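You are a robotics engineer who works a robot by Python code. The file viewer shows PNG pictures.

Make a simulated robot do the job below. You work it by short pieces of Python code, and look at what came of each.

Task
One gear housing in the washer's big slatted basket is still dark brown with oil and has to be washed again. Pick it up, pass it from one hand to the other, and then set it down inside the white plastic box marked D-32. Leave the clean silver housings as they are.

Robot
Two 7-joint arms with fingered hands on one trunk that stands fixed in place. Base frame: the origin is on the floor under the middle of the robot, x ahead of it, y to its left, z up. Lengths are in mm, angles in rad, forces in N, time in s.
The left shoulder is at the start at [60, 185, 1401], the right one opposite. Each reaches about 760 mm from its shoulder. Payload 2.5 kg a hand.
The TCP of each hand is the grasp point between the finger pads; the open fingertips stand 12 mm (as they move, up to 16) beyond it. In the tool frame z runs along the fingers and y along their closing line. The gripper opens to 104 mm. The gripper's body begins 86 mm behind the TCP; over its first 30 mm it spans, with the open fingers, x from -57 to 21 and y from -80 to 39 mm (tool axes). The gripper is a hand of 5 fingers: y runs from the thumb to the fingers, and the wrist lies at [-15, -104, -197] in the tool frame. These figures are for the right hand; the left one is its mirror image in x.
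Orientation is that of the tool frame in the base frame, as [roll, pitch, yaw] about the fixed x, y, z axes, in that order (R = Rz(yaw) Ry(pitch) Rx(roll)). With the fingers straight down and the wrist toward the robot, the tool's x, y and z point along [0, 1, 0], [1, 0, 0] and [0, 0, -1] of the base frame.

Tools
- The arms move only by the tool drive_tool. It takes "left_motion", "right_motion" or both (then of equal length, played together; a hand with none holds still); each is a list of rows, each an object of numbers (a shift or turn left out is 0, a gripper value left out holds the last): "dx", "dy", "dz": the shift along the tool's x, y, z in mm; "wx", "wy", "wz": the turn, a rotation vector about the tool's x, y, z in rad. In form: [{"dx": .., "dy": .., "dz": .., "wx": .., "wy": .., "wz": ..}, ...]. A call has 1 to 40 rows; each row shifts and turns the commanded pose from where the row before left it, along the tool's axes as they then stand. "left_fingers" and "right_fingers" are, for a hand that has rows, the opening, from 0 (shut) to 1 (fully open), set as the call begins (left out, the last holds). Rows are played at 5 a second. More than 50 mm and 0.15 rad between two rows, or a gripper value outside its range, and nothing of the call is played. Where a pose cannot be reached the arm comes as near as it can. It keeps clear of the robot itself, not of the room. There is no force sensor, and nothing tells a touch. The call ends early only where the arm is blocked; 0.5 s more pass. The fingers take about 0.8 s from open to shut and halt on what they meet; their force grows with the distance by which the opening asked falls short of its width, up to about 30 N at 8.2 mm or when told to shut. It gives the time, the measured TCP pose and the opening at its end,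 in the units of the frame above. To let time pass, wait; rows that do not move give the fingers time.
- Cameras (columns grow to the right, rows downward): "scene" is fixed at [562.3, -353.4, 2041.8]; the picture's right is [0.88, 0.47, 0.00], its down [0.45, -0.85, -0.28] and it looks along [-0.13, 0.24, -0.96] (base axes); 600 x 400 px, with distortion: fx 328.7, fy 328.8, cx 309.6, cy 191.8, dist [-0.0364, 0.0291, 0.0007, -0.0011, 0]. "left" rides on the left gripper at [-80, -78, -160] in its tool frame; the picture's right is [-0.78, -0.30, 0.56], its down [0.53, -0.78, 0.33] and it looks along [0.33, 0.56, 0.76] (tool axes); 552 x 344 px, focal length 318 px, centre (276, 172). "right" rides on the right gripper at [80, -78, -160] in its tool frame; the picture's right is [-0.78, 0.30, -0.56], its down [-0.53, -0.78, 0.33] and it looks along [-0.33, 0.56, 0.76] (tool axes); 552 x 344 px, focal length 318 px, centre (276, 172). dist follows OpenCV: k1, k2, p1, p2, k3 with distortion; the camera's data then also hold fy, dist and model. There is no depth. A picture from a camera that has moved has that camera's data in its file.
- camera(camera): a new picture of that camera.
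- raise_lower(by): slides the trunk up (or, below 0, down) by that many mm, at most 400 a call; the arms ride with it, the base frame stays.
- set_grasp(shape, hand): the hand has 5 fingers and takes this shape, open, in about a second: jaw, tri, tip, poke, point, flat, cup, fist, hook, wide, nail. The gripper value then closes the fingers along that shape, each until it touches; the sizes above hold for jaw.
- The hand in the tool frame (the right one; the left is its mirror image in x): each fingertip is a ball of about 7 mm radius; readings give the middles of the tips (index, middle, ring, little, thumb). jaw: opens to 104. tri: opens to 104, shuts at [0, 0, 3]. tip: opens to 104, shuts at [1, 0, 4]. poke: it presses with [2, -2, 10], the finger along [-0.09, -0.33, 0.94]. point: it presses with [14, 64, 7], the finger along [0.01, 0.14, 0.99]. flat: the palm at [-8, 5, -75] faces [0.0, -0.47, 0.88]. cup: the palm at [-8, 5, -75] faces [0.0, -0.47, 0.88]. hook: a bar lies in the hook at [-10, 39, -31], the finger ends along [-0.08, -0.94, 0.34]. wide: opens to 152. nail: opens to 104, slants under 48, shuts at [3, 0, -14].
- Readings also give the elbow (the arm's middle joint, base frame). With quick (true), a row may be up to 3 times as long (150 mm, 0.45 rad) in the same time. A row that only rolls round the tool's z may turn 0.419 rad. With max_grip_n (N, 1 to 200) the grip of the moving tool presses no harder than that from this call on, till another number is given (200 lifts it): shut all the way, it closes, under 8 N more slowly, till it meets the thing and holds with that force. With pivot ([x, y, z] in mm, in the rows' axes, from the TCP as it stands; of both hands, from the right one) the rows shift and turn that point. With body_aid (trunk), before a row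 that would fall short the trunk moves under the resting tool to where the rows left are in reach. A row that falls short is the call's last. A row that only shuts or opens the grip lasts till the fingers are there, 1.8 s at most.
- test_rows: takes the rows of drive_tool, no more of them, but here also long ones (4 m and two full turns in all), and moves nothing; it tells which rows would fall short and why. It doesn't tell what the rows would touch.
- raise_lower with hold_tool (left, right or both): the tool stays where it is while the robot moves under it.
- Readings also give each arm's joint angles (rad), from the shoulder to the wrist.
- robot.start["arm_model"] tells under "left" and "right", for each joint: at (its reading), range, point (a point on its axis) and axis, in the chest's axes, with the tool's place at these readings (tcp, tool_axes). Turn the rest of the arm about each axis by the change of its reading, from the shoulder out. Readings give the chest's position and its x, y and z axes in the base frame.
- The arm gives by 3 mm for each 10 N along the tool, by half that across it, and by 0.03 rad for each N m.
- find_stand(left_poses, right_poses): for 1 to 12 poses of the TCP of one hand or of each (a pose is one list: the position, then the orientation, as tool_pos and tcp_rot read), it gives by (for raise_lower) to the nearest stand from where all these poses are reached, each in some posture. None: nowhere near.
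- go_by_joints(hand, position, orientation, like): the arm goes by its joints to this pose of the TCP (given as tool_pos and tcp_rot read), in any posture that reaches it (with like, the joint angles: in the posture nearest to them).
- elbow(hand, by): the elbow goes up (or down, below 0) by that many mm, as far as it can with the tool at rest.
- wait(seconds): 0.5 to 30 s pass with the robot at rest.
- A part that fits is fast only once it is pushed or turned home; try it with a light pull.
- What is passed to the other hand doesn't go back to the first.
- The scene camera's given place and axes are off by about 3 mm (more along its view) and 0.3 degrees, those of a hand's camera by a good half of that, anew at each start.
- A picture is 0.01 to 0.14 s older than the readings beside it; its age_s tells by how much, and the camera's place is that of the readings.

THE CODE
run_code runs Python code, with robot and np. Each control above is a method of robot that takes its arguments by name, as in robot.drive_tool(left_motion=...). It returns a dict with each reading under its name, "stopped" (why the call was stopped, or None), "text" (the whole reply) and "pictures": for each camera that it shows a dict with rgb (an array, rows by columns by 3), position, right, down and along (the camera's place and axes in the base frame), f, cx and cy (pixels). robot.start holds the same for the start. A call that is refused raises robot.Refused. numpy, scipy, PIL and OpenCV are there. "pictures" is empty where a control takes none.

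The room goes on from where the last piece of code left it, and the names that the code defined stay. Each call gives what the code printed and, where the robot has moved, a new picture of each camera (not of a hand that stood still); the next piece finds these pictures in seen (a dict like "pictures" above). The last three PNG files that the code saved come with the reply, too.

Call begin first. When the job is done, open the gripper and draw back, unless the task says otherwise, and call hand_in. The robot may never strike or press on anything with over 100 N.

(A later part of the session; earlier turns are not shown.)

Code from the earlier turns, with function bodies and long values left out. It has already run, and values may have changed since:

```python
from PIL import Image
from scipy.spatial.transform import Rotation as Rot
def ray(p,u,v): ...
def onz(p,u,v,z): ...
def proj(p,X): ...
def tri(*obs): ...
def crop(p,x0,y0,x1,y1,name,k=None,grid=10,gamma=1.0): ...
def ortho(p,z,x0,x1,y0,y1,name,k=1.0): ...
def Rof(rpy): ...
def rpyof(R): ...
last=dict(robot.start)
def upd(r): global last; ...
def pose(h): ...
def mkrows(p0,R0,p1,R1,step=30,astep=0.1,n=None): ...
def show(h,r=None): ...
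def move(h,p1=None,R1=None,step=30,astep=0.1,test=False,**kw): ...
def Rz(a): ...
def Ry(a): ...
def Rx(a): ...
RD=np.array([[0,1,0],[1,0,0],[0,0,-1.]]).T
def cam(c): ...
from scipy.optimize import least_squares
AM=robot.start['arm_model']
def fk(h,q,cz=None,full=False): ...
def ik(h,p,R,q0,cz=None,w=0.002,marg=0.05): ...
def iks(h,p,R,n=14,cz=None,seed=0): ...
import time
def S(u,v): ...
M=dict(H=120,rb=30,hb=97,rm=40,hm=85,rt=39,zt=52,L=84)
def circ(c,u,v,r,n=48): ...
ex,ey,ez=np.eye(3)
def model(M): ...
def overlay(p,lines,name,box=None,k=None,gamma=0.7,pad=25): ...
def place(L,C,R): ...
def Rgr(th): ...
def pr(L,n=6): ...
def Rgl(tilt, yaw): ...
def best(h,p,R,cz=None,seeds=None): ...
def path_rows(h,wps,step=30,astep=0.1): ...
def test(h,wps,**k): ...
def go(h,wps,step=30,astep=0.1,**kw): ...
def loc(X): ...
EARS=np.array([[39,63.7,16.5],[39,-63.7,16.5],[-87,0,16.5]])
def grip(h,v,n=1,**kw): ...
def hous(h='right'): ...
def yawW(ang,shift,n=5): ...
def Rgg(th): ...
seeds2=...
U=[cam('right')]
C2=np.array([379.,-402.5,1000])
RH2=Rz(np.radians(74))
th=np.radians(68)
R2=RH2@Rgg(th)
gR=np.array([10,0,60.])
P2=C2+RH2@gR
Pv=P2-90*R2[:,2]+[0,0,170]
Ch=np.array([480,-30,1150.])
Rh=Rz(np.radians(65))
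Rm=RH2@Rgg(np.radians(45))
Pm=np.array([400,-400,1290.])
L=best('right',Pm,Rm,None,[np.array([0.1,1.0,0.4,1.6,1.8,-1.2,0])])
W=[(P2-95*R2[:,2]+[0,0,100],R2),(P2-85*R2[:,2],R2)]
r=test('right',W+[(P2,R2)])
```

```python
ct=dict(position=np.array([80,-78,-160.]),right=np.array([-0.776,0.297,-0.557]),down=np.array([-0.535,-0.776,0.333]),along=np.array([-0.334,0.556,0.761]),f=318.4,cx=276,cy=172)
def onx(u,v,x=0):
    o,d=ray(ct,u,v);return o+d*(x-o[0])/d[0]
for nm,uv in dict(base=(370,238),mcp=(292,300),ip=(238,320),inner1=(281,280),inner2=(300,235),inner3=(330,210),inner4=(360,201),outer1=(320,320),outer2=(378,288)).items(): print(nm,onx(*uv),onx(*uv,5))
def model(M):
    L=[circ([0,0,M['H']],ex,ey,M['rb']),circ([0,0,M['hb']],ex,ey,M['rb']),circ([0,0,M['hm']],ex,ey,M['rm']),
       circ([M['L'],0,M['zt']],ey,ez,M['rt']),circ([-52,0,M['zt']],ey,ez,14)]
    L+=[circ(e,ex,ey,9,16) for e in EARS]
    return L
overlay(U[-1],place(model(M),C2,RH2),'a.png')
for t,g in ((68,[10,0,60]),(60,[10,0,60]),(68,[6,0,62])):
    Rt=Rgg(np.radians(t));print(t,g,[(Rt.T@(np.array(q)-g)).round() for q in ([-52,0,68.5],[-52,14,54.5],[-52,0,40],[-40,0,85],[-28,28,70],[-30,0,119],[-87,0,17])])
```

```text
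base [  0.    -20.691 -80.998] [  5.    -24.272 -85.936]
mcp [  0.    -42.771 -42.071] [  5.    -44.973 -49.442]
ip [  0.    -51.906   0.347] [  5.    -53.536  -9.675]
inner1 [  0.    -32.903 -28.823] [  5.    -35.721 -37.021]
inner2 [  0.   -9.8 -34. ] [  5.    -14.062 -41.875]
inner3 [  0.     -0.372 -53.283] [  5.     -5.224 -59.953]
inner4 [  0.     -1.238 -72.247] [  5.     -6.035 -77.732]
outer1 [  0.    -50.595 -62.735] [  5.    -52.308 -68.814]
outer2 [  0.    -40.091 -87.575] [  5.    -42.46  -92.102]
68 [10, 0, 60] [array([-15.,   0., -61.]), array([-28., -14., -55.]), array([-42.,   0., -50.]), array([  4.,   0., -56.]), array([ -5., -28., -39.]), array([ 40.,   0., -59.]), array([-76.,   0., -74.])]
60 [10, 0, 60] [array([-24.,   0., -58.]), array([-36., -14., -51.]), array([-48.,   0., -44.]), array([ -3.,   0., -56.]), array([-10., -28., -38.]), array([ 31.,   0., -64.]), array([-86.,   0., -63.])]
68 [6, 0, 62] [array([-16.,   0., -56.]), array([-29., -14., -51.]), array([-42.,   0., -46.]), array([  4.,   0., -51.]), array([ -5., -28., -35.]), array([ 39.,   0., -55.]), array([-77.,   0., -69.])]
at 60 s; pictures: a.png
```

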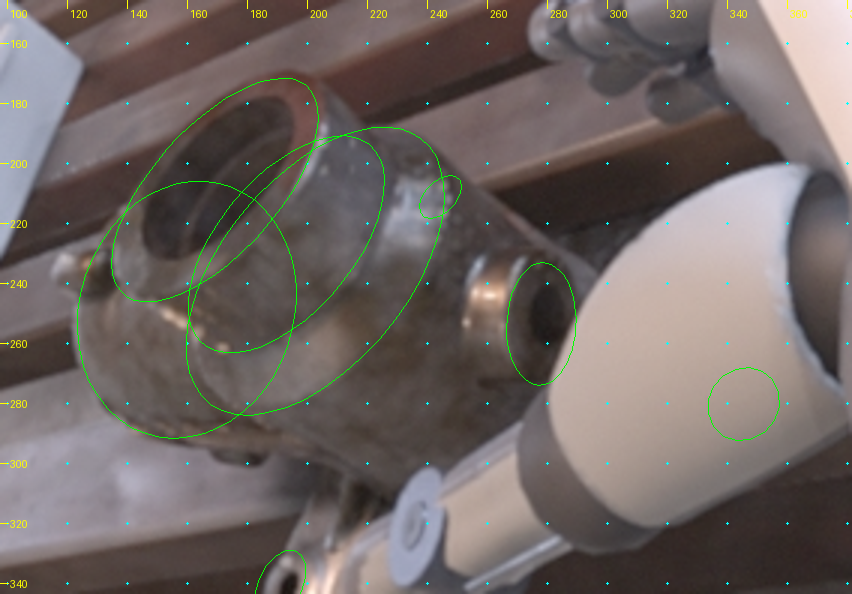

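```python
def scmp(ps,name='b.png',box=(205,230,295,320),k=6):
    x0,y0,x1,y1=box
    a=np.hstack([p['rgb'][y0:y1,x0:x1] for p in ps]);a=(255*(a/255.)**0.75).astype(np.uint8)
    Image.fromarray(a).resize((a.shape[1]*k,a.shape[0]*k),Image.BICUBIC).save(name)
C2=C2+RH2@np.array([0,-0.5,0])
gR=np.array([9,0,61.]);P2=C2+RH2@gR
s0=cam('scene')
go('right',[(P2-30*R2[:,2],R2)],step=12);s1=cam('scene')
go('right',[(P2-8*R2[:,2],R2)],step=6);s2=cam('scene');U.append(cam('right'))
scmp([s0,s1,s2]);overlay(U[-1],place(model(M),C2,RH2),'a.png',box=[100,80,400,344])
```

```text
right pos [373.6, -422.1, 1074.5] rot [-3.133, -1.185, 1.283] w 98.0 q [-0.04, 0.754, 0.541, 0.841, 1.97, -1.403, -0.45] elb [70.4, -374.2, 1215.1] stopped None t 63.5
right pos [380.9, -400.3, 1062.1] rot [3.13, -1.189, 1.302] w 98.0 q [-0.054, 0.695, 0.532, 0.906, 1.955, -1.358, -0.447] elb [62.6, -362.0, 1205.9] stopped None t 64.8
at 65 s; pictures: scene, right, b.png, a.png
```

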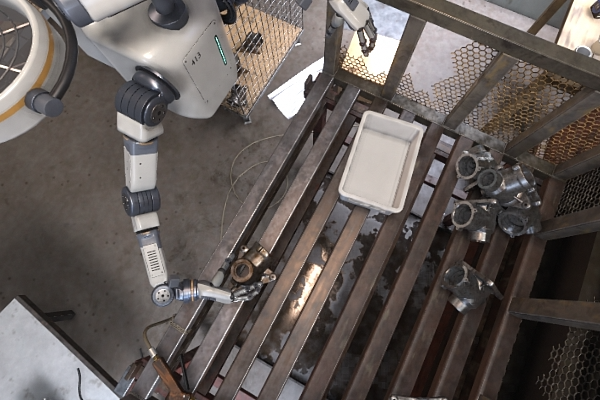

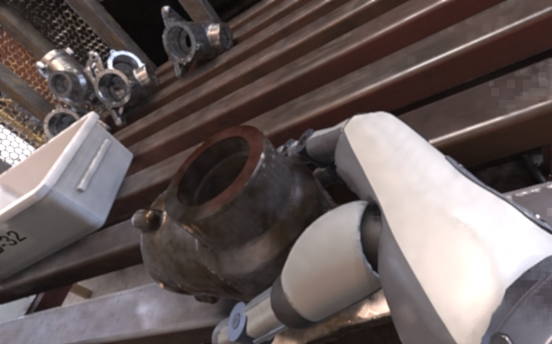

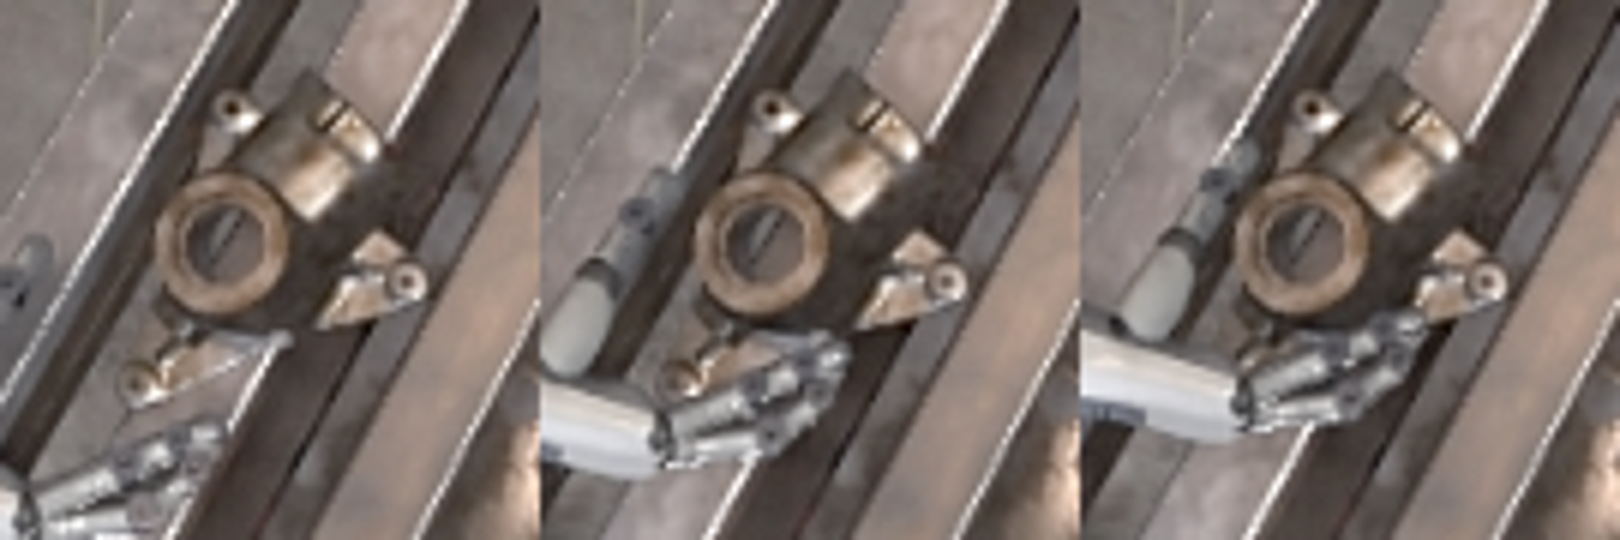

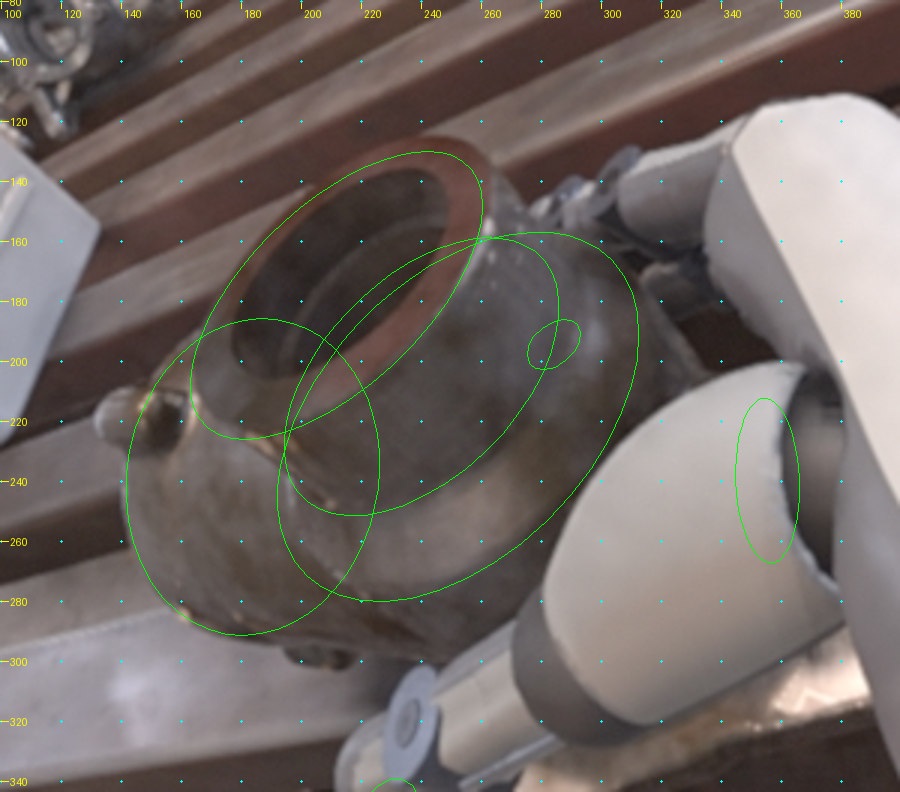

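```python
C2=C2+RH2@np.array([0,-1,0])
gR=np.array([9.5,0,61.]);P2=C2+RH2@gR
go('right',[(P2,R2)],step=4);s1=cam('scene')
grip('right',0.84);s2=cam('scene')
grip('right',0.0);s3=cam('scene');vG=cam('right')
scmp([s1,s2,s3]);overlay(vG,place(model(M),C2,RH2),'a.png',box=[100,80,400,344])
```

```text
right pos [383.0, -393.8, 1061.3] rot [-3.128, -1.185, 1.278] w 98.2 q [-0.072, 0.679, 0.531, 0.955, 1.944, -1.33, -0.421] elb [62.0, -360.4, 1197.7] stopped None t 67.8
right pos [382.9, -393.9, 1061.1] rot [-3.132, -1.184, 1.28] w 86.8 q [-0.07, 0.679, 0.529, 0.951, 1.944, -1.33, -0.422] elb [64.0, -361.0, 1201.2] stopped None t 68.6
[[6.2, 49.8, 3.9], [-11.3, 51.3, 4.6], [-27.1, 51.2, 1.1], [-41.7, 47.7, -15.7], [-0.9, -51.2, 2.2]]
right pos [382.6, -396.0, 1060.8] rot [3.139, -1.181, 1.295] w 76.2 q [-0.07, 0.681, 0.531, 0.948, 1.946, -1.333, -0.429] elb [64.0, -361.0, 1201.2] stopped None t 70.0
[[5.7, 44.0, 4.4], [-10.7, 43.9, 4.4], [-28.2, 44.6, 0.0], [-42.0, 41.0, -11.4], [0.9, -43.5, 3.8]]
at 70 s; pictures: scene, right, b.png, a.png
```

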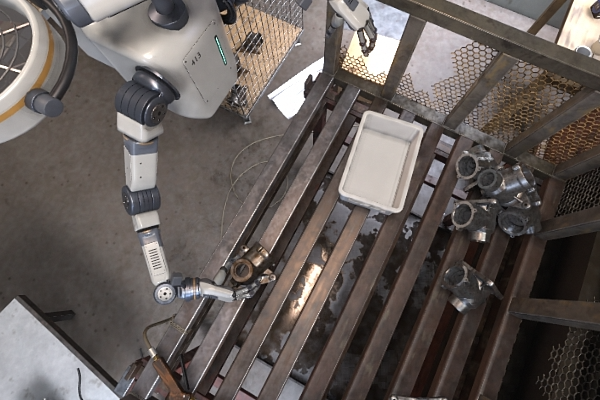

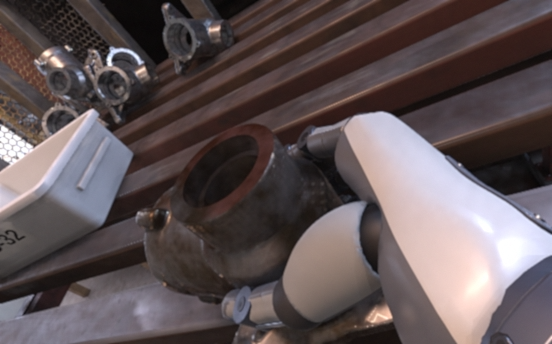

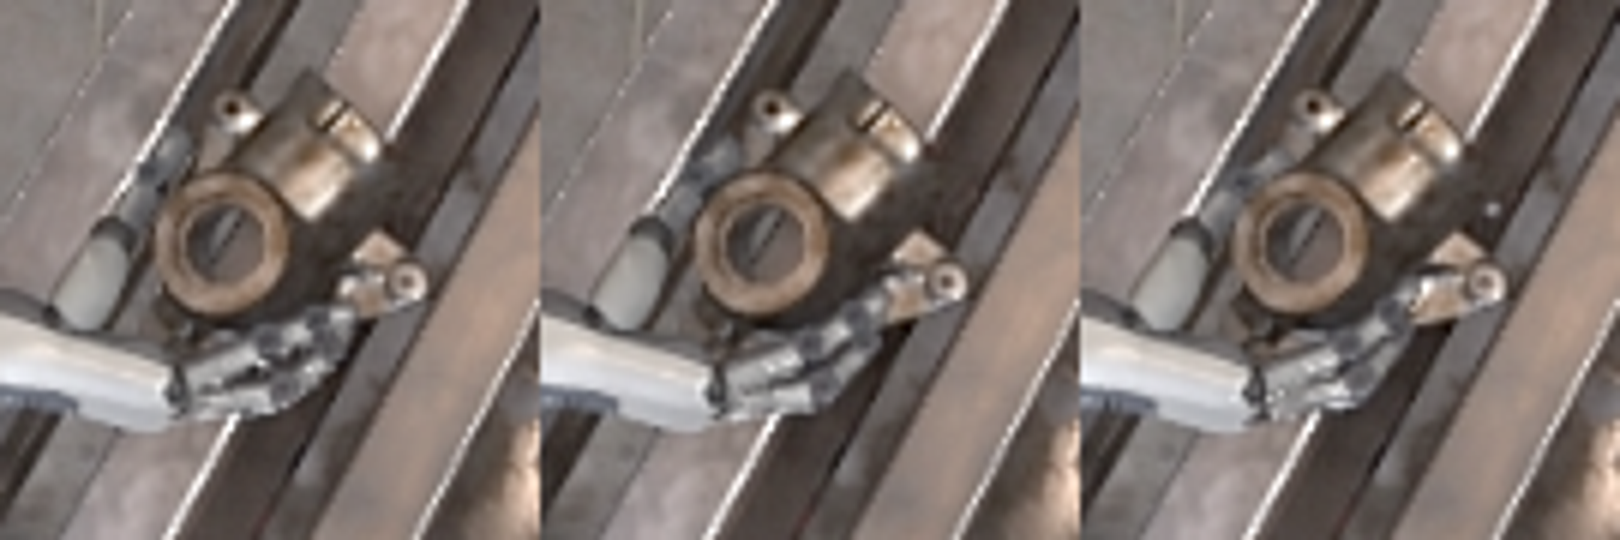

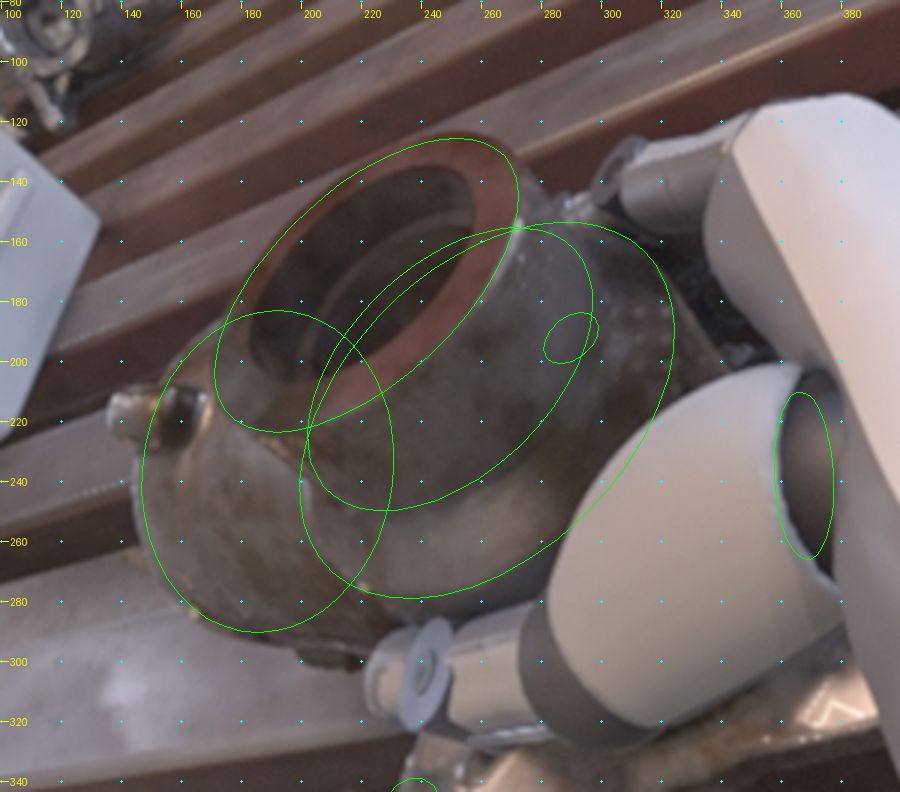

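```python
pG,RG=pose('right')
T_R=R2.T@RH2; T_p=R2.T@(C2+[0,0,1]-P2)
go('right',[(pG+[0,0,25],RG)],step=4)
v1=cam('right');upd(robot.wait(seconds=2));v2=cam('right');print(last['right_fingertips'],last['right_width'])
overlay(v2,place(model(M),*hous()),'a.png',box=[100,80,400,344])
def hcmp(ps,name='b.png',box=(120,100,380,344),k=2):scmp(ps,name,box,k)
hcmp([vG,v1,v2])
```

```text
right pos [381.9, -395.4, 1087.2] rot [-3.133, -1.182, 1.282] w 70.2 q [-0.138, 0.693, 0.572, 1.091, 1.948, -1.311, -0.318] elb [48.9, -367.5, 1203.8] stopped None t 72.5
[[5.6, 43.6, 5.0], [-12.7, 43.6, 3.5], [-28.0, 43.7, 0.6], [-42.0, 41.0, -11.4], [0.4, -41.5, 2.1]] 70.3
at 75 s; pictures: scene, right, a.png, b.png
```

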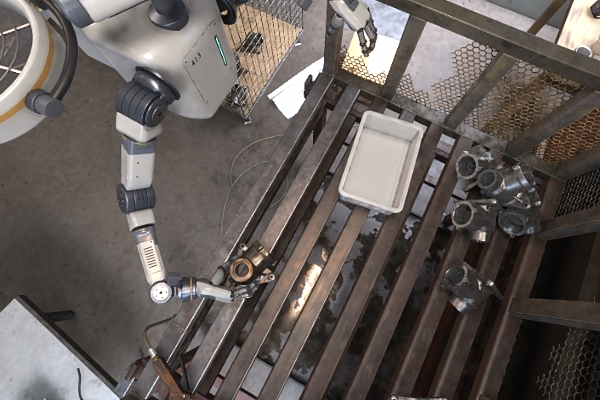

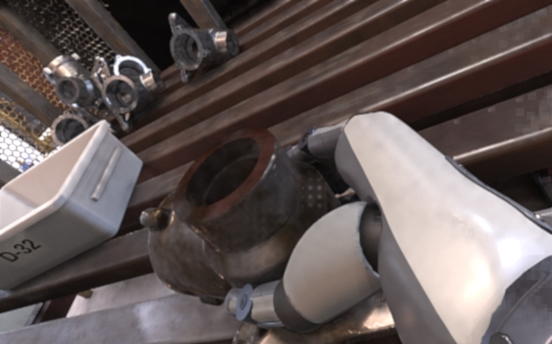

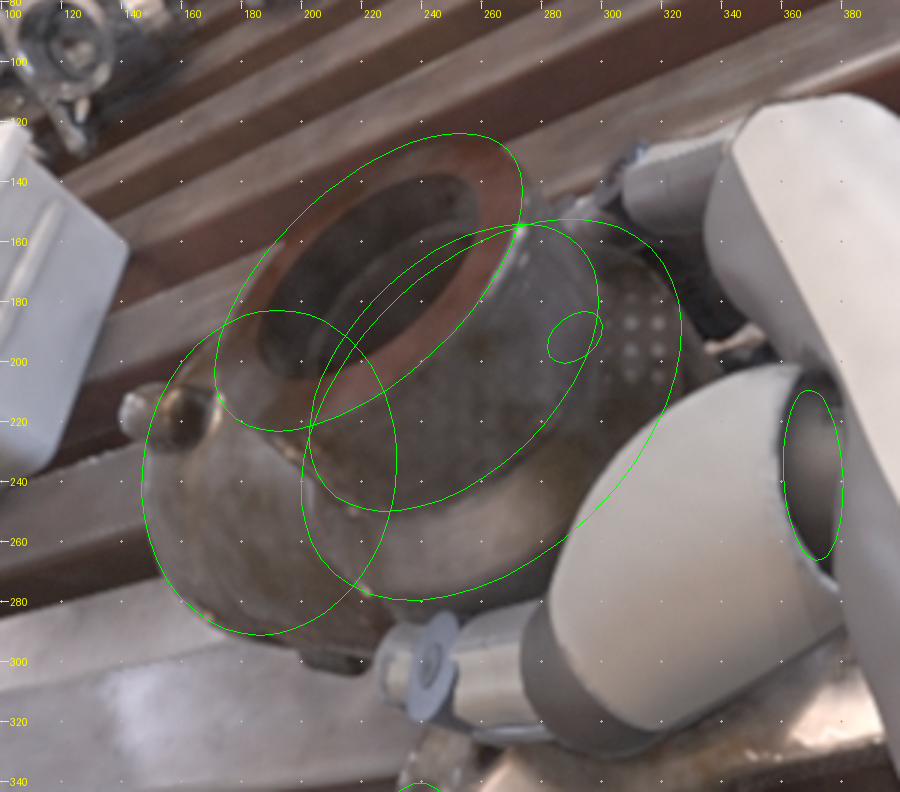

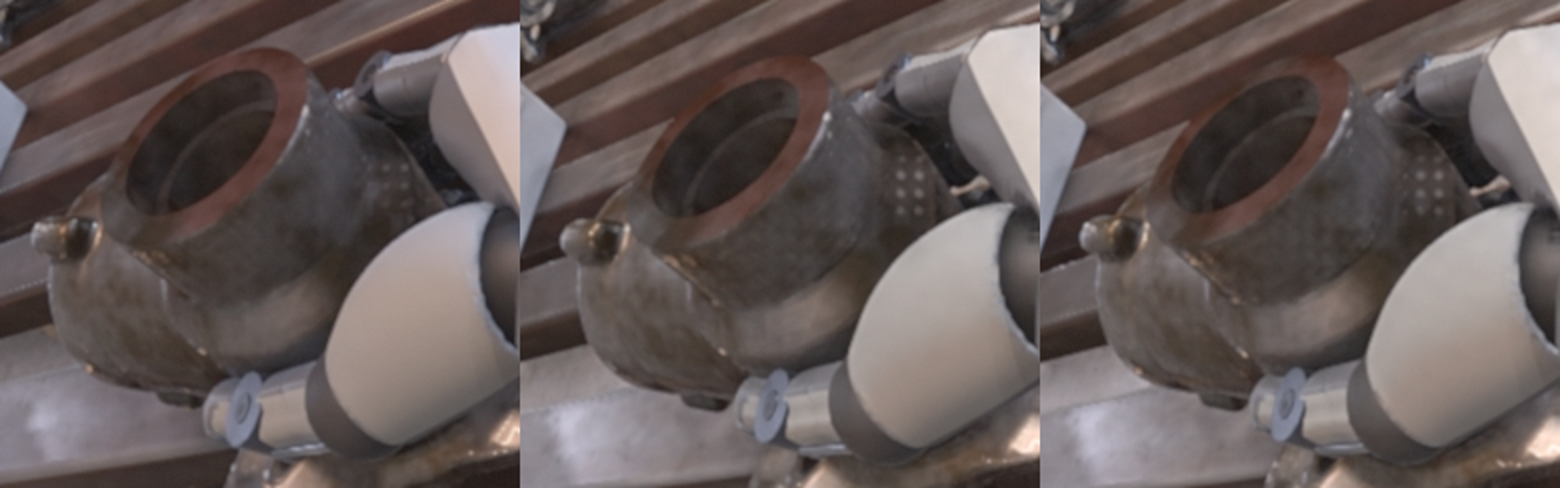

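```python
p,R=pose('right')
Rh=Rz(np.radians(68));Ch=np.array([450,-150,1120.])
RRh=Rh@T_R.T;PRh=Ch-RRh@T_p;print(PRh)
W=[(p+[0,10,70],R2),(PRh,RRh)]
r=test('right',W,step=15)
if 'every row is in reach' in r:
    go('right',W,step=15)
    v3=cam('right');s3=cam('scene');print(last['right_fingertips'],last['right_width'])
    hcmp([v2,v3]);overlay(s3,place(model(M),*hous()),'a.png')
```

```text
[ 453.559 -141.192 1180.   ]
22 every row is in reach
right fingertips at the last pose, as now bent (base frame): [[495.0, -153.0, 1184.0], [492.0, -158.0, 1168.0], [489.0, -168.0, 1155.0], [480.0, -182.0, 1146.0], [415.0, -123.0, 1179.0]]
right pos [452.4, -140.8, 1181.1] rot [3.139, -1.191, 1.187] w 70.2 q [-0.178, 0.454, 0.112, 2.124, 1.002, -0.747, 0.845] elb [37.4, -306.1, 1163.9] stopped None t 79.4
[[5.6, 43.6, 5.0], [-12.7, 43.6, 3.5], [-29.4, 44.1, 0.7], [-42.0, 41.0, -11.4], [0.4, -41.5, 2.1]] 70.2
at 79 s; pictures: scene, right, b.png, a.png
```

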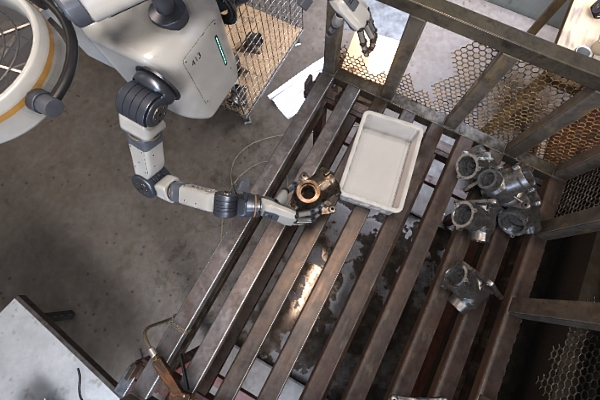

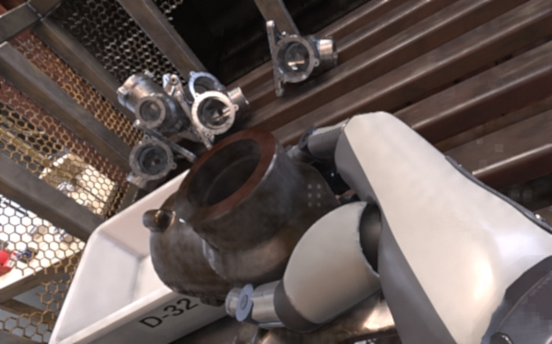

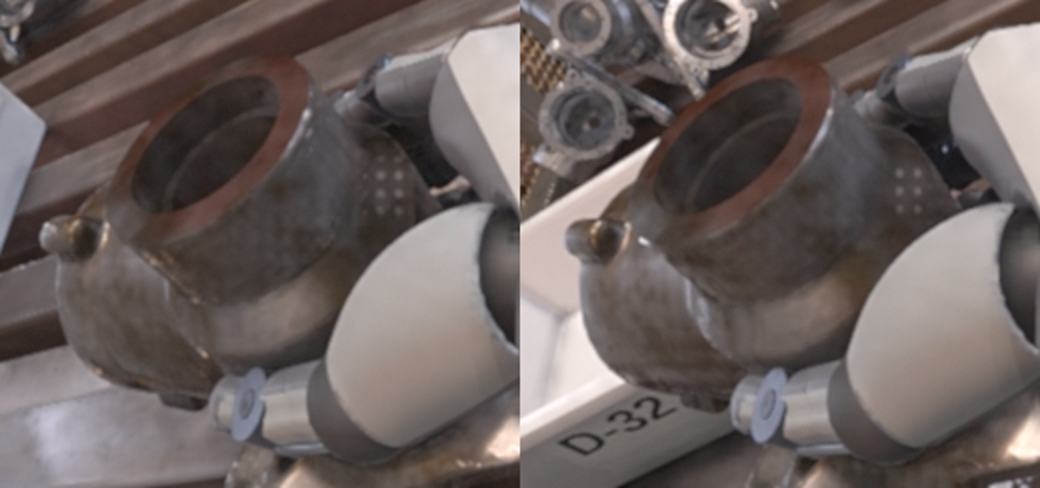

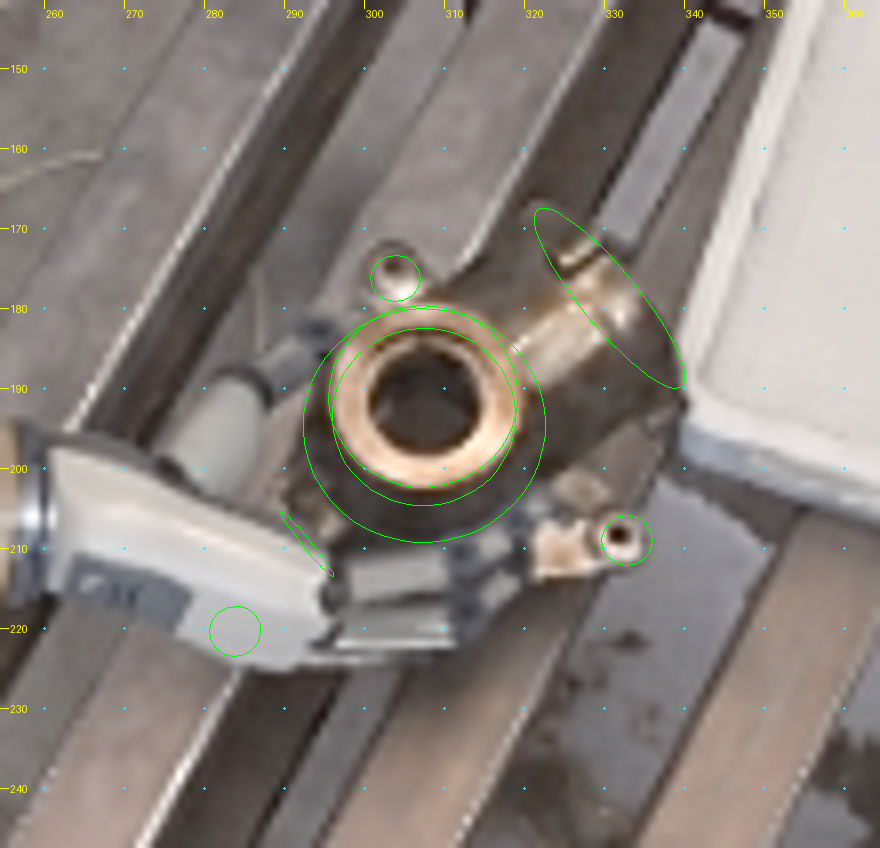

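```python
def boxlines(x0,x1,y0,y1,z0,z1,n=12):
    L=[]
    for x in (x0,x1):
        for y in (y0,y1): L.append(np.linspace([x,y,z0],[x,y,z1],n))
    for z in (z0,z1):
        for y in (y0,y1): L.append(np.linspace([x0,y,z],[x1,y,z],n))
        for x in (x0,x1): L.append(np.linspace([x,y0,z],[x,y1,z],n))
    return L
WL=boxlines(250,300,330,380,1000,1440)+boxlines(250,900,330,380,1390,1440)
overlay(s3,WL,'a.png',box=[290,0,480,130])
vl=cam('left')
def vis(p,L): 
    out=[]
    for l in L:
        m=(l-p['position'])@p['along']>40
        if m.sum()>1: out.append(l[m])
    return out
overlay(vl,vis(vl,WL),'b.png',box=[0,0,552,344],k=2)
```

```text
at 79 s; pictures: a.png, b.png
```

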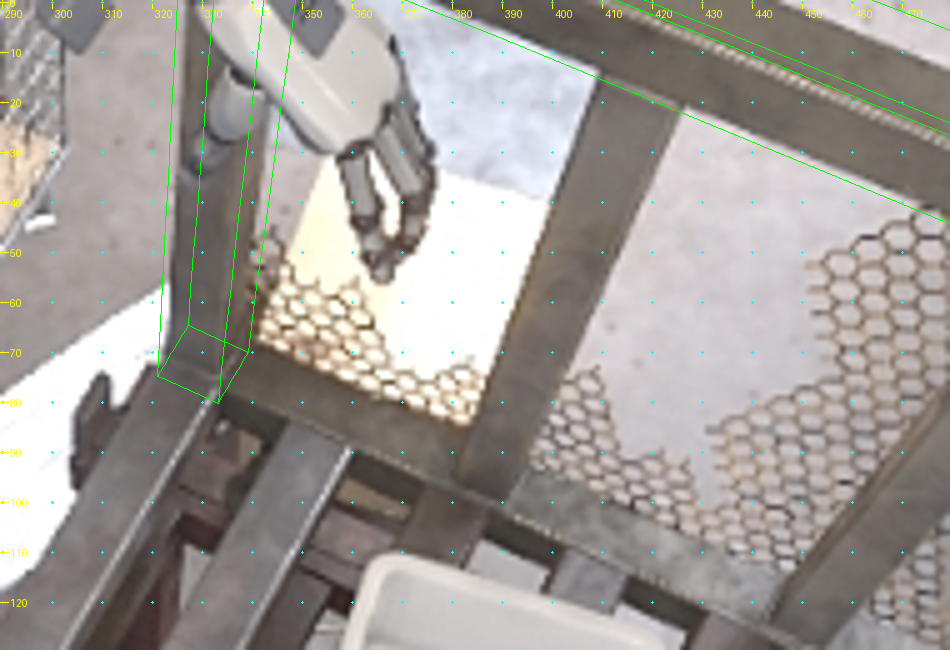

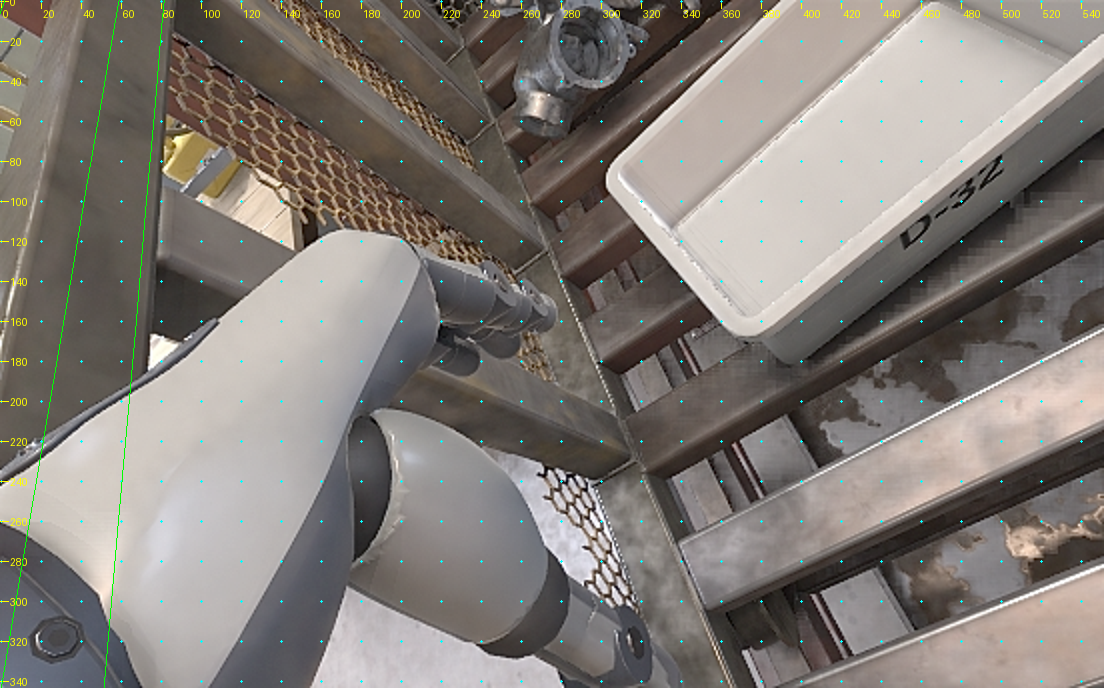

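```python
def dbox(P,lo,hi): return np.linalg.norm(np.maximum(0,np.maximum(np.array(lo)-P,P-np.array(hi))),axis=-1)
def clear_left(q,cz=None):
    P,R,pts=fk('left',q,cz,True)
    sh,el,wr=pts[1],pts[3],pts[5]
    S_=[(np.linspace(sh,el,8),50),(el[None],58),(np.linspace(el,wr,8),45)]
    hp=np.array([[15,-104,-197],[15,-65,-150],[15,-30,-110]]);S_.append((hp@R.T+P,45))
    hp=np.array([[x,y,z] for x in (-24,58) for y in (-68,74) for z in (-86,11)]+[[-80,-78,-160]]);S_.append((hp@R.T+P,5))
    w=[round(float(dbox(p,[252,332,900],[1200,385,1435]).min()-r)) for p,r in S_]
    f=[round(float(dbox(p,[245,-900,800],[1200,385,1000]).min()-r)) for p,r in S_]
    return min(w),min(f),el.round(),wr.round()
qL=np.array(last['left_joint angles']);print(qL,clear_left(qL))
def ik_el(h,p,R,q0,elz,cz=None):
    rg=np.array(AM[h]['range']);lo,hi=rg[:,0],rg[:,1]
    def f(q):
        P,RR,pts=fk(h,q,cz,True); return np.r_[(P-p)/200,Rot.from_matrix(R.T@RR).as_rotvec(),(pts[3][2]-elz)/5000]
    r=least_squares(f,np.clip(q0,lo+.01,hi-.01),bounds=(lo,hi),max_nfev=60)
    return r.x,np.linalg.norm(r.fun[:6])
RL0=RD
def seq(wps,q):
    for p,R,ez_ in wps:
        q,e=ik_el('left',np.array(p,float),R,q,ez_);print(p,round(e,3),q.round(2),clear_left(q))
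    return q
RA=Ry(-0.5)@RD
seq([([355,220,1230],RD,1330),([350,200,1170],RD,1280),([350,200,1170],RD,1200),([350,200,1170],RD,1150),([360,100,1200],RD,1160),([380,0,1260],Rz(-0.3)@RD,1200)],qL)
print()
seq([([400,230,1300],Ry(-0.3)@RD,1330),([430,210,1290],Ry(-0.6)@RD,1280),([430,210,1280],Ry(-0.7)@RD,1200),([430,210,1280],Ry(-0.7)@RD,1150),([430,100,1280],Ry(-0.7)@RD,1150),([440,0,1300],Rz(-0.3)@Ry(-0.3)@RD,1200)],qL);
```

```text
[ 0.688  1.318 -0.141  2.379  1.326 -1.686  0.819] (-2, 285, array([ 121.,  445., 1363.]), array([ 258.,  270., 1499.]))
[355, 220, 1230] 0.017 [ 0.48  1.23 -0.25  2.51  1.04 -1.61  0.95] (7, 213, array([ 122.,  438., 1330.]), array([ 255.,  236., 1429.]))
[350, 200, 1170] 0.042 [ 0.28  1.07 -0.33  2.51  0.74 -1.59  0.93] (17, 151, array([ 116.,  418., 1280.]), array([ 257.,  218., 1369.]))
[350, 200, 1170] 0.042 [ 0.15  0.68 -0.08  2.51  0.58 -1.84  0.61] (35, 151, array([ 112.,  354., 1200.]), array([ 257.,  218., 1369.]))
[350, 200, 1170] 0.042 [ 0.15  0.33  0.06  2.51  0.36 -2.01  0.26] (60, 143, array([ 118.,  272., 1155.]), array([ 257.,  218., 1369.]))
[360, 100, 1200] 0.003 [ 0.81  0.65 -0.84  2.49  0.61 -2.01  1.19] (-38, 184, array([ 232.,  336., 1260.]), array([ 256.,  116., 1397.]))
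[380, 0, 1260] 0.002 [ 1.11  0.32 -0.91  2.23  0.78 -2.01  1.06] (20, 243, array([ 301.,  254., 1301.]), array([ 285.,   46., 1457.]))

[400, 230, 1300] 0.015 [ 0.49  1.21 -0.08  2.51  0.95 -1.53  0.89] (7, 265, array([ 124.,  437., 1330.]), array([ 246.,  247., 1460.]))
[430, 210, 1290] 0.11 [ 0.26  1.06 -0.1   2.51  0.49 -1.27  0.86] (11, 239, array([ 114.,  419., 1280.]), array([ 256.,  238., 1403.]))
[430, 210, 1280] 0.138 [ 0.    0.7   0.1   2.51  0.34 -1.13  0.53] (29, 200, array([  82.,  360., 1199.]), array([ 249.,  245., 1363.]))
[430, 210, 1280] 0.138 [ 0.08  0.29  0.22  2.51  0.37 -1.28  0.11] (42, 151, array([ 100.,  267., 1150.]), array([ 249.,  245., 1363.]))
[430, 100, 1280] 0.096 [ 0.25  0.14 -0.54  2.51 -0.44 -1.5   0.42] (103, 122, array([ 144.,  213., 1149.]), array([ 239.,   99., 1363.]))
[440, 0, 1300] 0.0 [ 0.62 -0.3  -0.39  2.23 -0.17 -1.98  0.05] (170, 151, array([ 225.,   97., 1208.]), array([ 293.,   61., 1457.]))
at 79 s; pictures: none, as the robot has not moved
```

```python
def fkb(h,Q):
    m=AM[h];c=np.array(last['chest position'],float);n=len(Q)
    R=np.tile(np.eye(3),(n,1,1));t=np.zeros((n,3));pts=[]
    for i in range(7):
        p=np.array(m['point'][i]);a=np.array(m['axis'][i]);a=a/np.linalg.norm(a)
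        pts.append(R@p+t+c)
        Ri=Rot.from_rotvec((Q[:,i]-m['at'][i])[:,None]*a).as_matrix()
        t=t+np.einsum('nij,nj->ni',R,p-Ri@p);R=R@Ri
    return R@np.array(m['tcp'])+t+c,R@np.array(m['tool_axes']).T,np.stack(pts,1)
HP=np.array([[15,-104,-197],[15,-65,-150],[15,-30,-110]]+[[x,y,z] for x in (-24,58) for y in (-68,74) for z in (-86,11)]+[[-80,-78,-160]],float)
HR=np.array([42,42,42]+[3]*8+[25.])
def spheres(Q):
    P,R,pts=fkb('left',Q);sh,el,wr=pts[:,1],pts[:,3],pts[:,5]
    A=[sh+(el-sh)*t for t in (0.5,0.75,1)]+[el+(wr-el)*t for t in (0.2,0.4,0.6,0.8)]
    X=np.concatenate([np.stack(A,1),np.einsum('nij,kj->nki',R,HP)+P[:,None]],1)
    return X,np.r_[48,48,55,45,43,42,42,HR]
def clears(Q):
    X,r=spheres(Q)
    return (dbox(X,[255,334,900],[1200,385,1432])-r, dbox(X,[245,-900,800],[1200,385,1000])-r,
            dbox(X,[-150,-130,900],[130,130,1520])-r, dbox(X,[460,-80,900],[710,255,1100])-r, dbox(X,[380,-260,1100],[530,-60,1240])-r)
def Rgl2(tilt,yaw=0):
    R=np.array([[1,0,0],[0,-1,0],[0,0,-1.]]).T   # left tool x along +a (index side toward the right hand)
    return Ry(tilt)@Rz(yaw)@R
RLh=Rh@Rgl2(np.radians(15));print(RLh)
PLh=Ch+[0,0,108];PLp=PLh-100*RLh[:,2]
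qg,e=ik_el('left',PLp,RLh,np.array([1.3,0.2,-1,1.7,1.1,-1.4,0.6]),1350);print(qg,e,clear_left(qg))
qg2,e=ik_el('left',PLh,RLh,qg,1290);print(qg2,e,clear_left(qg2))
N=12;rg=np.array(AM['left']['range'])
def cost(x):
    Q=np.vstack([qL,x.reshape(N-1,7),qg]);Qm=np.vstack([Q[1:-1],(Q[1:]+Q[:-1])/2])
    w,f,t,b,h=clears(Qm)
    return np.r_[np.diff(Q,axis=0).ravel(),np.maximum(0,45-w).ravel()/25,np.maximum(0,70-f).ravel()/25,np.maximum(0,25-t[:,1:]).ravel()/25,np.maximum(0,40-b).ravel()/25,np.maximum(0,30-h).ravel()/25]
mid=np.array([0.15,0.4,0,2.3,0.5,-1.8,0.3])
x0=np.vstack([np.linspace(qL,mid,7)[1:],np.linspace(mid,qg,7)[1:-1]])
t=time.time()
r=least_squares(cost,x0.ravel(),bounds=(np.tile(rg[:,0]+0.08,N-1),np.tile(rg[:,1]-0.08,N-1)),max_nfev=40)
QP=np.vstack([qL,r.x.reshape(N-1,7),qg]);print(time.time()-t,r.cost)
cl=clears(QP);P,R,pts=fkb('left',QP)
for i in range(N+1): print(QP[i].round(2),P[i].round(),pts[i,3].round(),[int(c[i,1:].min()) for c in cl])
```

```text
[[ 0.362  0.927 -0.097]
 [ 0.896 -0.375 -0.24 ]
 [-0.259  0.    -0.966]]
[ 1.317 -0.002 -0.85   1.573  0.846 -1.673  0.9  ] 6.83663516918864e-11 (105, 292, array([ 326.,  169., 1350.]), array([ 387.,  -26., 1511.]))
[ 1.09  -0.003 -0.986  1.621  0.662 -1.519  0.934] 1.914390121269403e-09 (107, 197, array([ 305.,  167., 1290.]), array([ 378.,  -50., 1415.]))
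2.5903396606445312 2.9756360977219822
[ 0.69  1.32 -0.14  2.38  1.33 -1.69  0.82] [ 363.  255. 1302.] [ 121.  445. 1363.] [11, 287, 136, 188, 292]
[ 0.63  1.31  0.16  2.43  1.32 -1.15  0.9 ] [ 400.  176. 1450.] [ 116.  447. 1364.] [42, 335, 86, 296, 272]
[-0.24  0.43 -0.44  2.43  0.98 -1.08  0.83] [ 226.  -66. 1168.] [  20.  290. 1159.] [136, 92, 19, 133, 53]
[ 0.04  0.57 -0.37  2.4   0.88 -1.33  0.8 ] [ 300.   14. 1140.] [  89.  325. 1175.] [77, 81, 78, 78, 29]
[ 0.2   0.52 -0.31  2.4   0.8  -1.54  0.77] [ 343.   45. 1165.] [ 127.  314. 1177.] [58, 118, 91, 39, 59]
[ 0.34  0.43 -0.26  2.35  0.68 -1.65  0.75] [ 397.   67. 1197.] [ 161.  292. 1178.] [47, 141, 87, 61, 88]
[ 0.41  0.33 -0.27  2.25  0.61 -1.72  0.74] [ 417.   59. 1195.] [ 180.  267. 1176.] [45, 132, 70, 56, 84]
[ 0.51  0.25 -0.32  2.14  0.58 -1.74  0.75] [ 435.   35. 1204.] [ 206.  245. 1184.] [47, 133, 59, 62, 59]
[ 0.66  0.21 -0.38  2.03  0.59 -1.75  0.77] [ 461.   19. 1230.] [ 238.  235. 1207.] [45, 151, 64, 90, 42]
[ 0.83  0.19 -0.47  1.91  0.63 -1.73  0.8 ] [ 479.   -6. 1260.] [ 269.  227. 1237.] [52, 182, 74, 124, 29]
[ 0.98  0.13 -0.59  1.8   0.7  -1.71  0.83] [ 476.  -54. 1286.] [ 295.  208. 1270.] [71, 214, 80, 150, 40]
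[ 1.15  0.06 -0.72  1.69  0.77 -1.69  0.86] [ 468.  -94. 1307.] [ 314.  188. 1308.] [90, 253, 85, 174, 42]
[ 1.32 -0.   -0.85  1.57  0.85 -1.67  0.9 ] [ 460. -126. 1325.] [ 326.  169. 1350.] [109, 295, 88, 197, 56]
at 79 s; pictures: none, as the robot has not moved
```

```python
N=8
def dense(Q,k=5): return np.vstack([Q[:-1]+(Q[1:]-Q[:-1])*j/k for j in range(1,k+1)])
def cost(x):
    Q=np.vstack([qL,x.reshape(N-1,7),qg]);Qm=dense(Q)
    w,f,t,b,h=clears(Qm);d=np.diff(Q,axis=0)
    return np.r_[2*d.ravel(),np.maximum(0,45-w).ravel()/20,np.maximum(0,70-f).ravel()/25,np.maximum(0,35-t[:,1:]).ravel()/25,np.maximum(0,50-b).ravel()/25,np.maximum(0,50-h).ravel()/25]
x0=np.array([[0.5,1.2,-0.3,2.4,1.2,-1.4,0.9],[0.2,1.0,-0.4,2.4,1,-1.3,0.9],[0.1,0.7,-0.3,2.4,0.8,-1.4,0.8],[0.3,0.45,-0.25,2.35,0.7,-1.65,0.75],[0.5,0.25,-0.3,2.15,0.6,-1.7,0.75],[0.8,0.2,-0.45,1.9,0.6,-1.7,0.8],[1.05,0.1,-0.65,1.75,0.7,-1.7,0.85]])
r=least_squares(cost,x0.ravel(),bounds=(np.tile(rg[:,0]+0.08,N-1),np.tile(rg[:,1]-0.08,N-1)),max_nfev=60)
QP=np.vstack([qL,r.x.reshape(N-1,7),qg]);print(r.cost)
P,R,pts=fkb('left',QP)
for i in range(N+1):
    cl=clears(np.linspace(QP[max(0,i-1)],QP[i],8))
    print(QP[i].round(2),P[i].round(),R[i][:,2].round(2),pts[i,3].round(),pts[i,5].round(),[int(c[:,1:].min()) for c in cl])
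```

```text
15.160668002245432
[ 0.69  1.32 -0.14  2.38  1.33 -1.69  0.82] [ 363.  255. 1302.] [ 0. -0. -1.] [ 121.  445. 1363.] [ 258.  270. 1499.] [11, 287, 136, 188, 292]
[-0.12  0.37 -0.41  2.43  0.91 -1.42  0.83] [ 229.  -43. 1147.] [-0.49 -0.67 -0.55] [  50.  275. 1150.] [ 235.  140. 1275.] [-5, 70, 29, 61, 51]
[ 0.04  0.47 -0.28  2.43  0.87 -1.6   0.85] [ 288.   32. 1142.] [-0.36 -0.54 -0.77] [  91.  303. 1163.] [ 262.  174. 1312.] [82, 68, 29, 84, 48]
[ 0.29  0.38 -0.21  2.37  0.82 -1.62  0.87] [ 374.   35. 1212.] [-0.11 -0.61 -0.79] [ 152.  282. 1169.] [ 294.  179. 1363.] [59, 76, 72, 47, 48]
[ 0.51  0.25 -0.22  2.22  0.76 -1.62  0.88] [ 431.   13. 1266.] [-0.02 -0.67 -0.74] [ 206.  247. 1185.] [ 332.  165. 1398.] [44, 131, 60, 61, 48]
[ 0.74  0.18 -0.35  2.07  0.76 -1.62  0.88] [ 449.  -32. 1309.] [-0.04 -0.65 -0.76] [ 255.  225. 1220.] [ 358.  126. 1438.] [44, 133, 60, 119, 53]
[ 0.95  0.12 -0.5   1.91  0.78 -1.63  0.89] [ 457.  -71. 1330.] [-0.07 -0.56 -0.82] [ 290.  208. 1263.] [ 375.   80. 1473.] [53, 165, 66, 166, 49]
[ 1.13  0.06 -0.68  1.74  0.81 -1.65  0.89] [ 455. -107. 1328.] [-0.11 -0.42 -0.9 ] [ 313.  189. 1305.] [ 385.   25. 1495.] [70, 208, 77, 180, 51]
[ 1.32 -0.   -0.85  1.57  0.85 -1.67  0.9 ] [ 460. -126. 1325.] [-0.1  -0.24 -0.97] [ 326.  169. 1350.] [ 387.  -26. 1511.] [90, 249, 84, 193, 51]
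at 79 s; pictures: none, as the robot has not moved
```

```python
Qi=np.array([qL,[0.45,1.1,-0.15,2.43,1.2,-1.4,0.85],[0.2,0.8,-0.2,2.43,1.0,-1.45,0.85],[0.15,0.5,-0.2,2.42,0.85,-1.6,0.85],QP[3],QP[4],QP[5],QP[6],QP[7],qg])
sl=np.r_[0,np.cumsum(np.linalg.norm(np.diff(Qi,axis=0),axis=1))]
N=16
x0=np.stack([np.interp(np.linspace(0,sl[-1],N+1)[1:-1],sl,Qi[:,j]) for j in range(7)],1)
def cost(x):
    Q=np.vstack([qL,x.reshape(N-1,7),qg]);Qm=dense(Q,2)
    w,f,t,b,h=clears(Qm);d=np.diff(Q,axis=0)
    return np.r_[3*d.ravel(),60*np.maximum(0,np.linalg.norm(d,axis=1)-0.26),np.maximum(0,40-w).ravel()/20,np.maximum(0,70-f).ravel()/25,np.maximum(0,35-t[:,1:]).ravel()/25,np.maximum(0,50-b).ravel()/25,np.maximum(0,50-h).ravel()/25]
r=least_squares(cost,x0.ravel(),bounds=(np.tile(rg[:,0]+0.06,N-1),np.tile(rg[:,1]-0.06,N-1)),max_nfev=60)
QP=np.vstack([qL,r.x.reshape(N-1,7),qg]);print(r.cost)
P,R,pts=fkb('left',QP)
for i in range(N+1):
    cl=clears(np.linspace(QP[max(0,i-1)],QP[i],8))
    print(i,QP[i].round(2),P[i].round(),R[i][:,2].round(2),pts[i,3].round(),pts[i,5].round(),[int(c[:,1:].min()) for c in cl],cl[0][-1].argmin())
```

```text
12.908642713445378
0 [ 0.69  1.32 -0.14  2.38  1.33 -1.69  0.82] [ 363.  255. 1302.] [ 0. -0. -1.] [ 121.  445. 1363.] [ 258.  270. 1499.] [11, 287, 136, 188, 292] 5
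1 [ 0.69  1.35 -0.01  2.45  1.39 -1.49  0.85] [ 371.  213. 1354.] [ 0.22 -0.13 -0.97] [ 115.  448. 1372.] [ 228.  264. 1518.] [11, 287, 99, 188, 266] 5
2 [ 0.49  1.26 -0.15  2.45  1.36 -1.48  0.85] [ 344.  186. 1255.] [-0.09 -0.18 -0.98] [ 119.  441. 1338.] [ 261.  254. 1451.] [6, 225, 99, 130, 205] 6
3 [ 0.32  1.12 -0.29  2.45  1.34 -1.48  0.85] [ 287.  140. 1179.] [-0.38 -0.25 -0.89] [ 118.  425. 1293.] [ 271.  233. 1382.] [5, 123, 84, 91, 155] 5
4 [ 0.18  0.93 -0.4   2.45  1.29 -1.48  0.85] [ 233.   83. 1142.] [-0.57 -0.33 -0.75] [ 109.  396. 1243.] [ 263.  204. 1328.] [9, 69, 34, 100, 125] 5
5 [ 0.2   0.76 -0.37  2.43  1.16 -1.49  0.85] [ 269.   53. 1155.] [-0.46 -0.43 -0.78] [ 120.  366. 1213.] [ 271.  190. 1332.] [33, 69, 34, 99, 78] 4
6 [ 0.25  0.63 -0.33  2.39  1.05 -1.51  0.86] [ 317.   41. 1175.] [-0.32 -0.51 -0.8 ] [ 135.  339. 1195.] [ 285.  185. 1343.] [39, 89, 67, 68, 49] 4
7 [ 0.32  0.51 -0.28  2.33  0.95 -1.52  0.87] [ 363.   35. 1201.] [-0.19 -0.58 -0.79] [ 153.  313. 1185.] [ 302.  184. 1356.] [39, 116, 102, 50, 49] 3
8 [ 0.38  0.4  -0.23  2.27  0.86 -1.54  0.87] [ 404.   31. 1230.] [-0.08 -0.65 -0.76] [ 173.  286. 1180.] [ 318.  182. 1371.] [40, 139, 83, 52, 50] 2
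9 [ 0.48  0.29 -0.23  2.21  0.81 -1.55  0.88] [ 429.   13. 1262.] [-0.04 -0.69 -0.72] [ 198.  258. 1184.] [ 334.  170. 1388.] [37, 134, 67, 80, 47] 2
10 [ 0.61  0.23 -0.3   2.14  0.8  -1.57  0.88] [ 439.  -15. 1286.] [-0.05 -0.69 -0.73] [ 228.  241. 1199.] [ 348.  147. 1411.] [38, 134, 64, 113, 48] 2
11 [ 0.75  0.2  -0.37  2.06  0.79 -1.59  0.88] [ 451.  -34. 1307.] [-0.05 -0.65 -0.76] [ 255.  231. 1222.] [ 361.  126. 1436.] [41, 145, 64, 140, 52] 2
12 [ 0.87  0.16 -0.45  1.97  0.79 -1.6   0.88] [ 456.  -56. 1323.] [-0.06 -0.6  -0.8 ] [ 278.  220. 1247.] [ 371.  100. 1459.] [47, 167, 70, 164, 49] 2
13 [ 0.99  0.12 -0.55  1.87  0.8  -1.62  0.89] [ 456.  -81. 1327.] [-0.09 -0.53 -0.84] [ 295.  207. 1271.] [ 379.   68. 1475.] [59, 191, 75, 176, 49] 2
14 [ 1.1   0.08 -0.65  1.78  0.82 -1.64  0.89] [ 455. -101. 1327.] [-0.11 -0.45 -0.89] [ 309.  194. 1296.] [ 384.   36. 1489.] [72, 215, 80, 182, 49] 2
15 [ 1.21  0.04 -0.75  1.67  0.83 -1.66  0.9 ] [ 456. -116. 1326.] [-0.11 -0.35 -0.93] [ 319.  181. 1322.] [ 387.    4. 1501.] [85, 240, 84, 190, 49] 2
16 [ 1.32 -0.   -0.85  1.57  0.85 -1.67  0.9 ] [ 460. -126. 1325.] [-0.1  -0.24 -0.97] [ 326.  169. 1350.] [ 387.  -26. 1511.] [97, 267, 86, 193, 51] 2
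at 79 s; pictures: none, as the robot has not moved
```

```python
def seq(wps,q):
    out=[]
    for p,R,ez_ in wps:
        q1,e=ik_el('left',np.array(p,float),R,q,ez_);cl=clears(np.linspace(q,q1,8));q=q1;pts=fk('left',q,None,True)[2]
        print(np.round(p),round(e,3),q.round(2),pts[3].round(),pts[5].round(),[int(c[1:,1:].min()) for c in cl]);out.append(q)
    return out
p0=np.array([362,255,1302.])
o=seq([(p0,RD,1420),(p0,RD,1480),(p0,RD,1550),([380,180,1330],RD,1570),([410,100,1340],Rz(-0.1)@RD,1570),([440,0,1340],Rz(-0.25)@RD,1570),(PLp,RLh,1560),(PLp,RLh,1480),(PLp,RLh,1400),(PLh,RLh,1330)],qL)
```

```text
[ 362.  255. 1302.] 0.0 [ 2.09  1.52 -1.65  2.38  1.42 -1.44  0.87] [  90.  454. 1420.] [ 257.  270. 1499.] [10, 287, 131, 189, 280]
[ 362.  255. 1302.] 0.001 [ 2.97  1.49 -2.55  2.38  1.44 -1.37  0.88] [  83.  453. 1436.] [ 258.  270. 1499.] [18, 287, 134, 189, 288]
[ 362.  255. 1302.] 0.003 [ 2.97  1.48 -2.55  2.38  1.44 -1.37  0.88] [  84.  453. 1437.] [ 258.  269. 1499.] [18, 287, 135, 189, 292]
[ 380  180 1330] 0.0 [ 2.94  0.92 -2.55  2.33  1.64 -1.03  1.17] [ 112.  393. 1570.] [ 275.  195. 1527.] [26, 294, 112, 195, 226]
[ 410  100 1340] 0.0 [ 2.52  0.75 -2.1   2.16  1.61 -1.13  1.26] [ 191.  356. 1570.] [ 308.  125. 1537.] [90, 318, 112, 218, 153]
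[ 440    0 1340] 0.0 [ 2.31  0.44 -1.91  1.89  1.59 -1.11  1.22] [ 252.  283. 1570.] [ 342.   40. 1537.] [83, 325, 100, 226, 87]
[ 460. -126. 1325.] 0.0 [ 2.21  0.15 -1.97  1.57  1.77 -0.76  1.15] [ 282.  207. 1560.] [ 387.  -26. 1511.] [87, 295, 72, 197, 56]
[ 460. -126. 1325.] 0.0 [ 1.85  0.22 -1.53  1.57  1.4  -1.13  1.16] [ 318.  223. 1480.] [ 387.  -26. 1511.] [65, 291, 77, 194, 52]
[ 460. -126. 1325.] 0.0 [ 1.52  0.13 -1.12  1.57  1.09 -1.46  1.04] [ 331.  203. 1400.] [ 387.  -26. 1511.] [64, 295, 102, 197, 56]
[ 450. -150. 1228.] 0.0 [ 1.26  0.09 -1.19  1.62  0.83 -1.38  1.08] [ 321.  190. 1330.] [ 378.  -50. 1415.] [77, 199, 91, 110, -3]
at 79 s; pictures: none, as the robot has not moved
```

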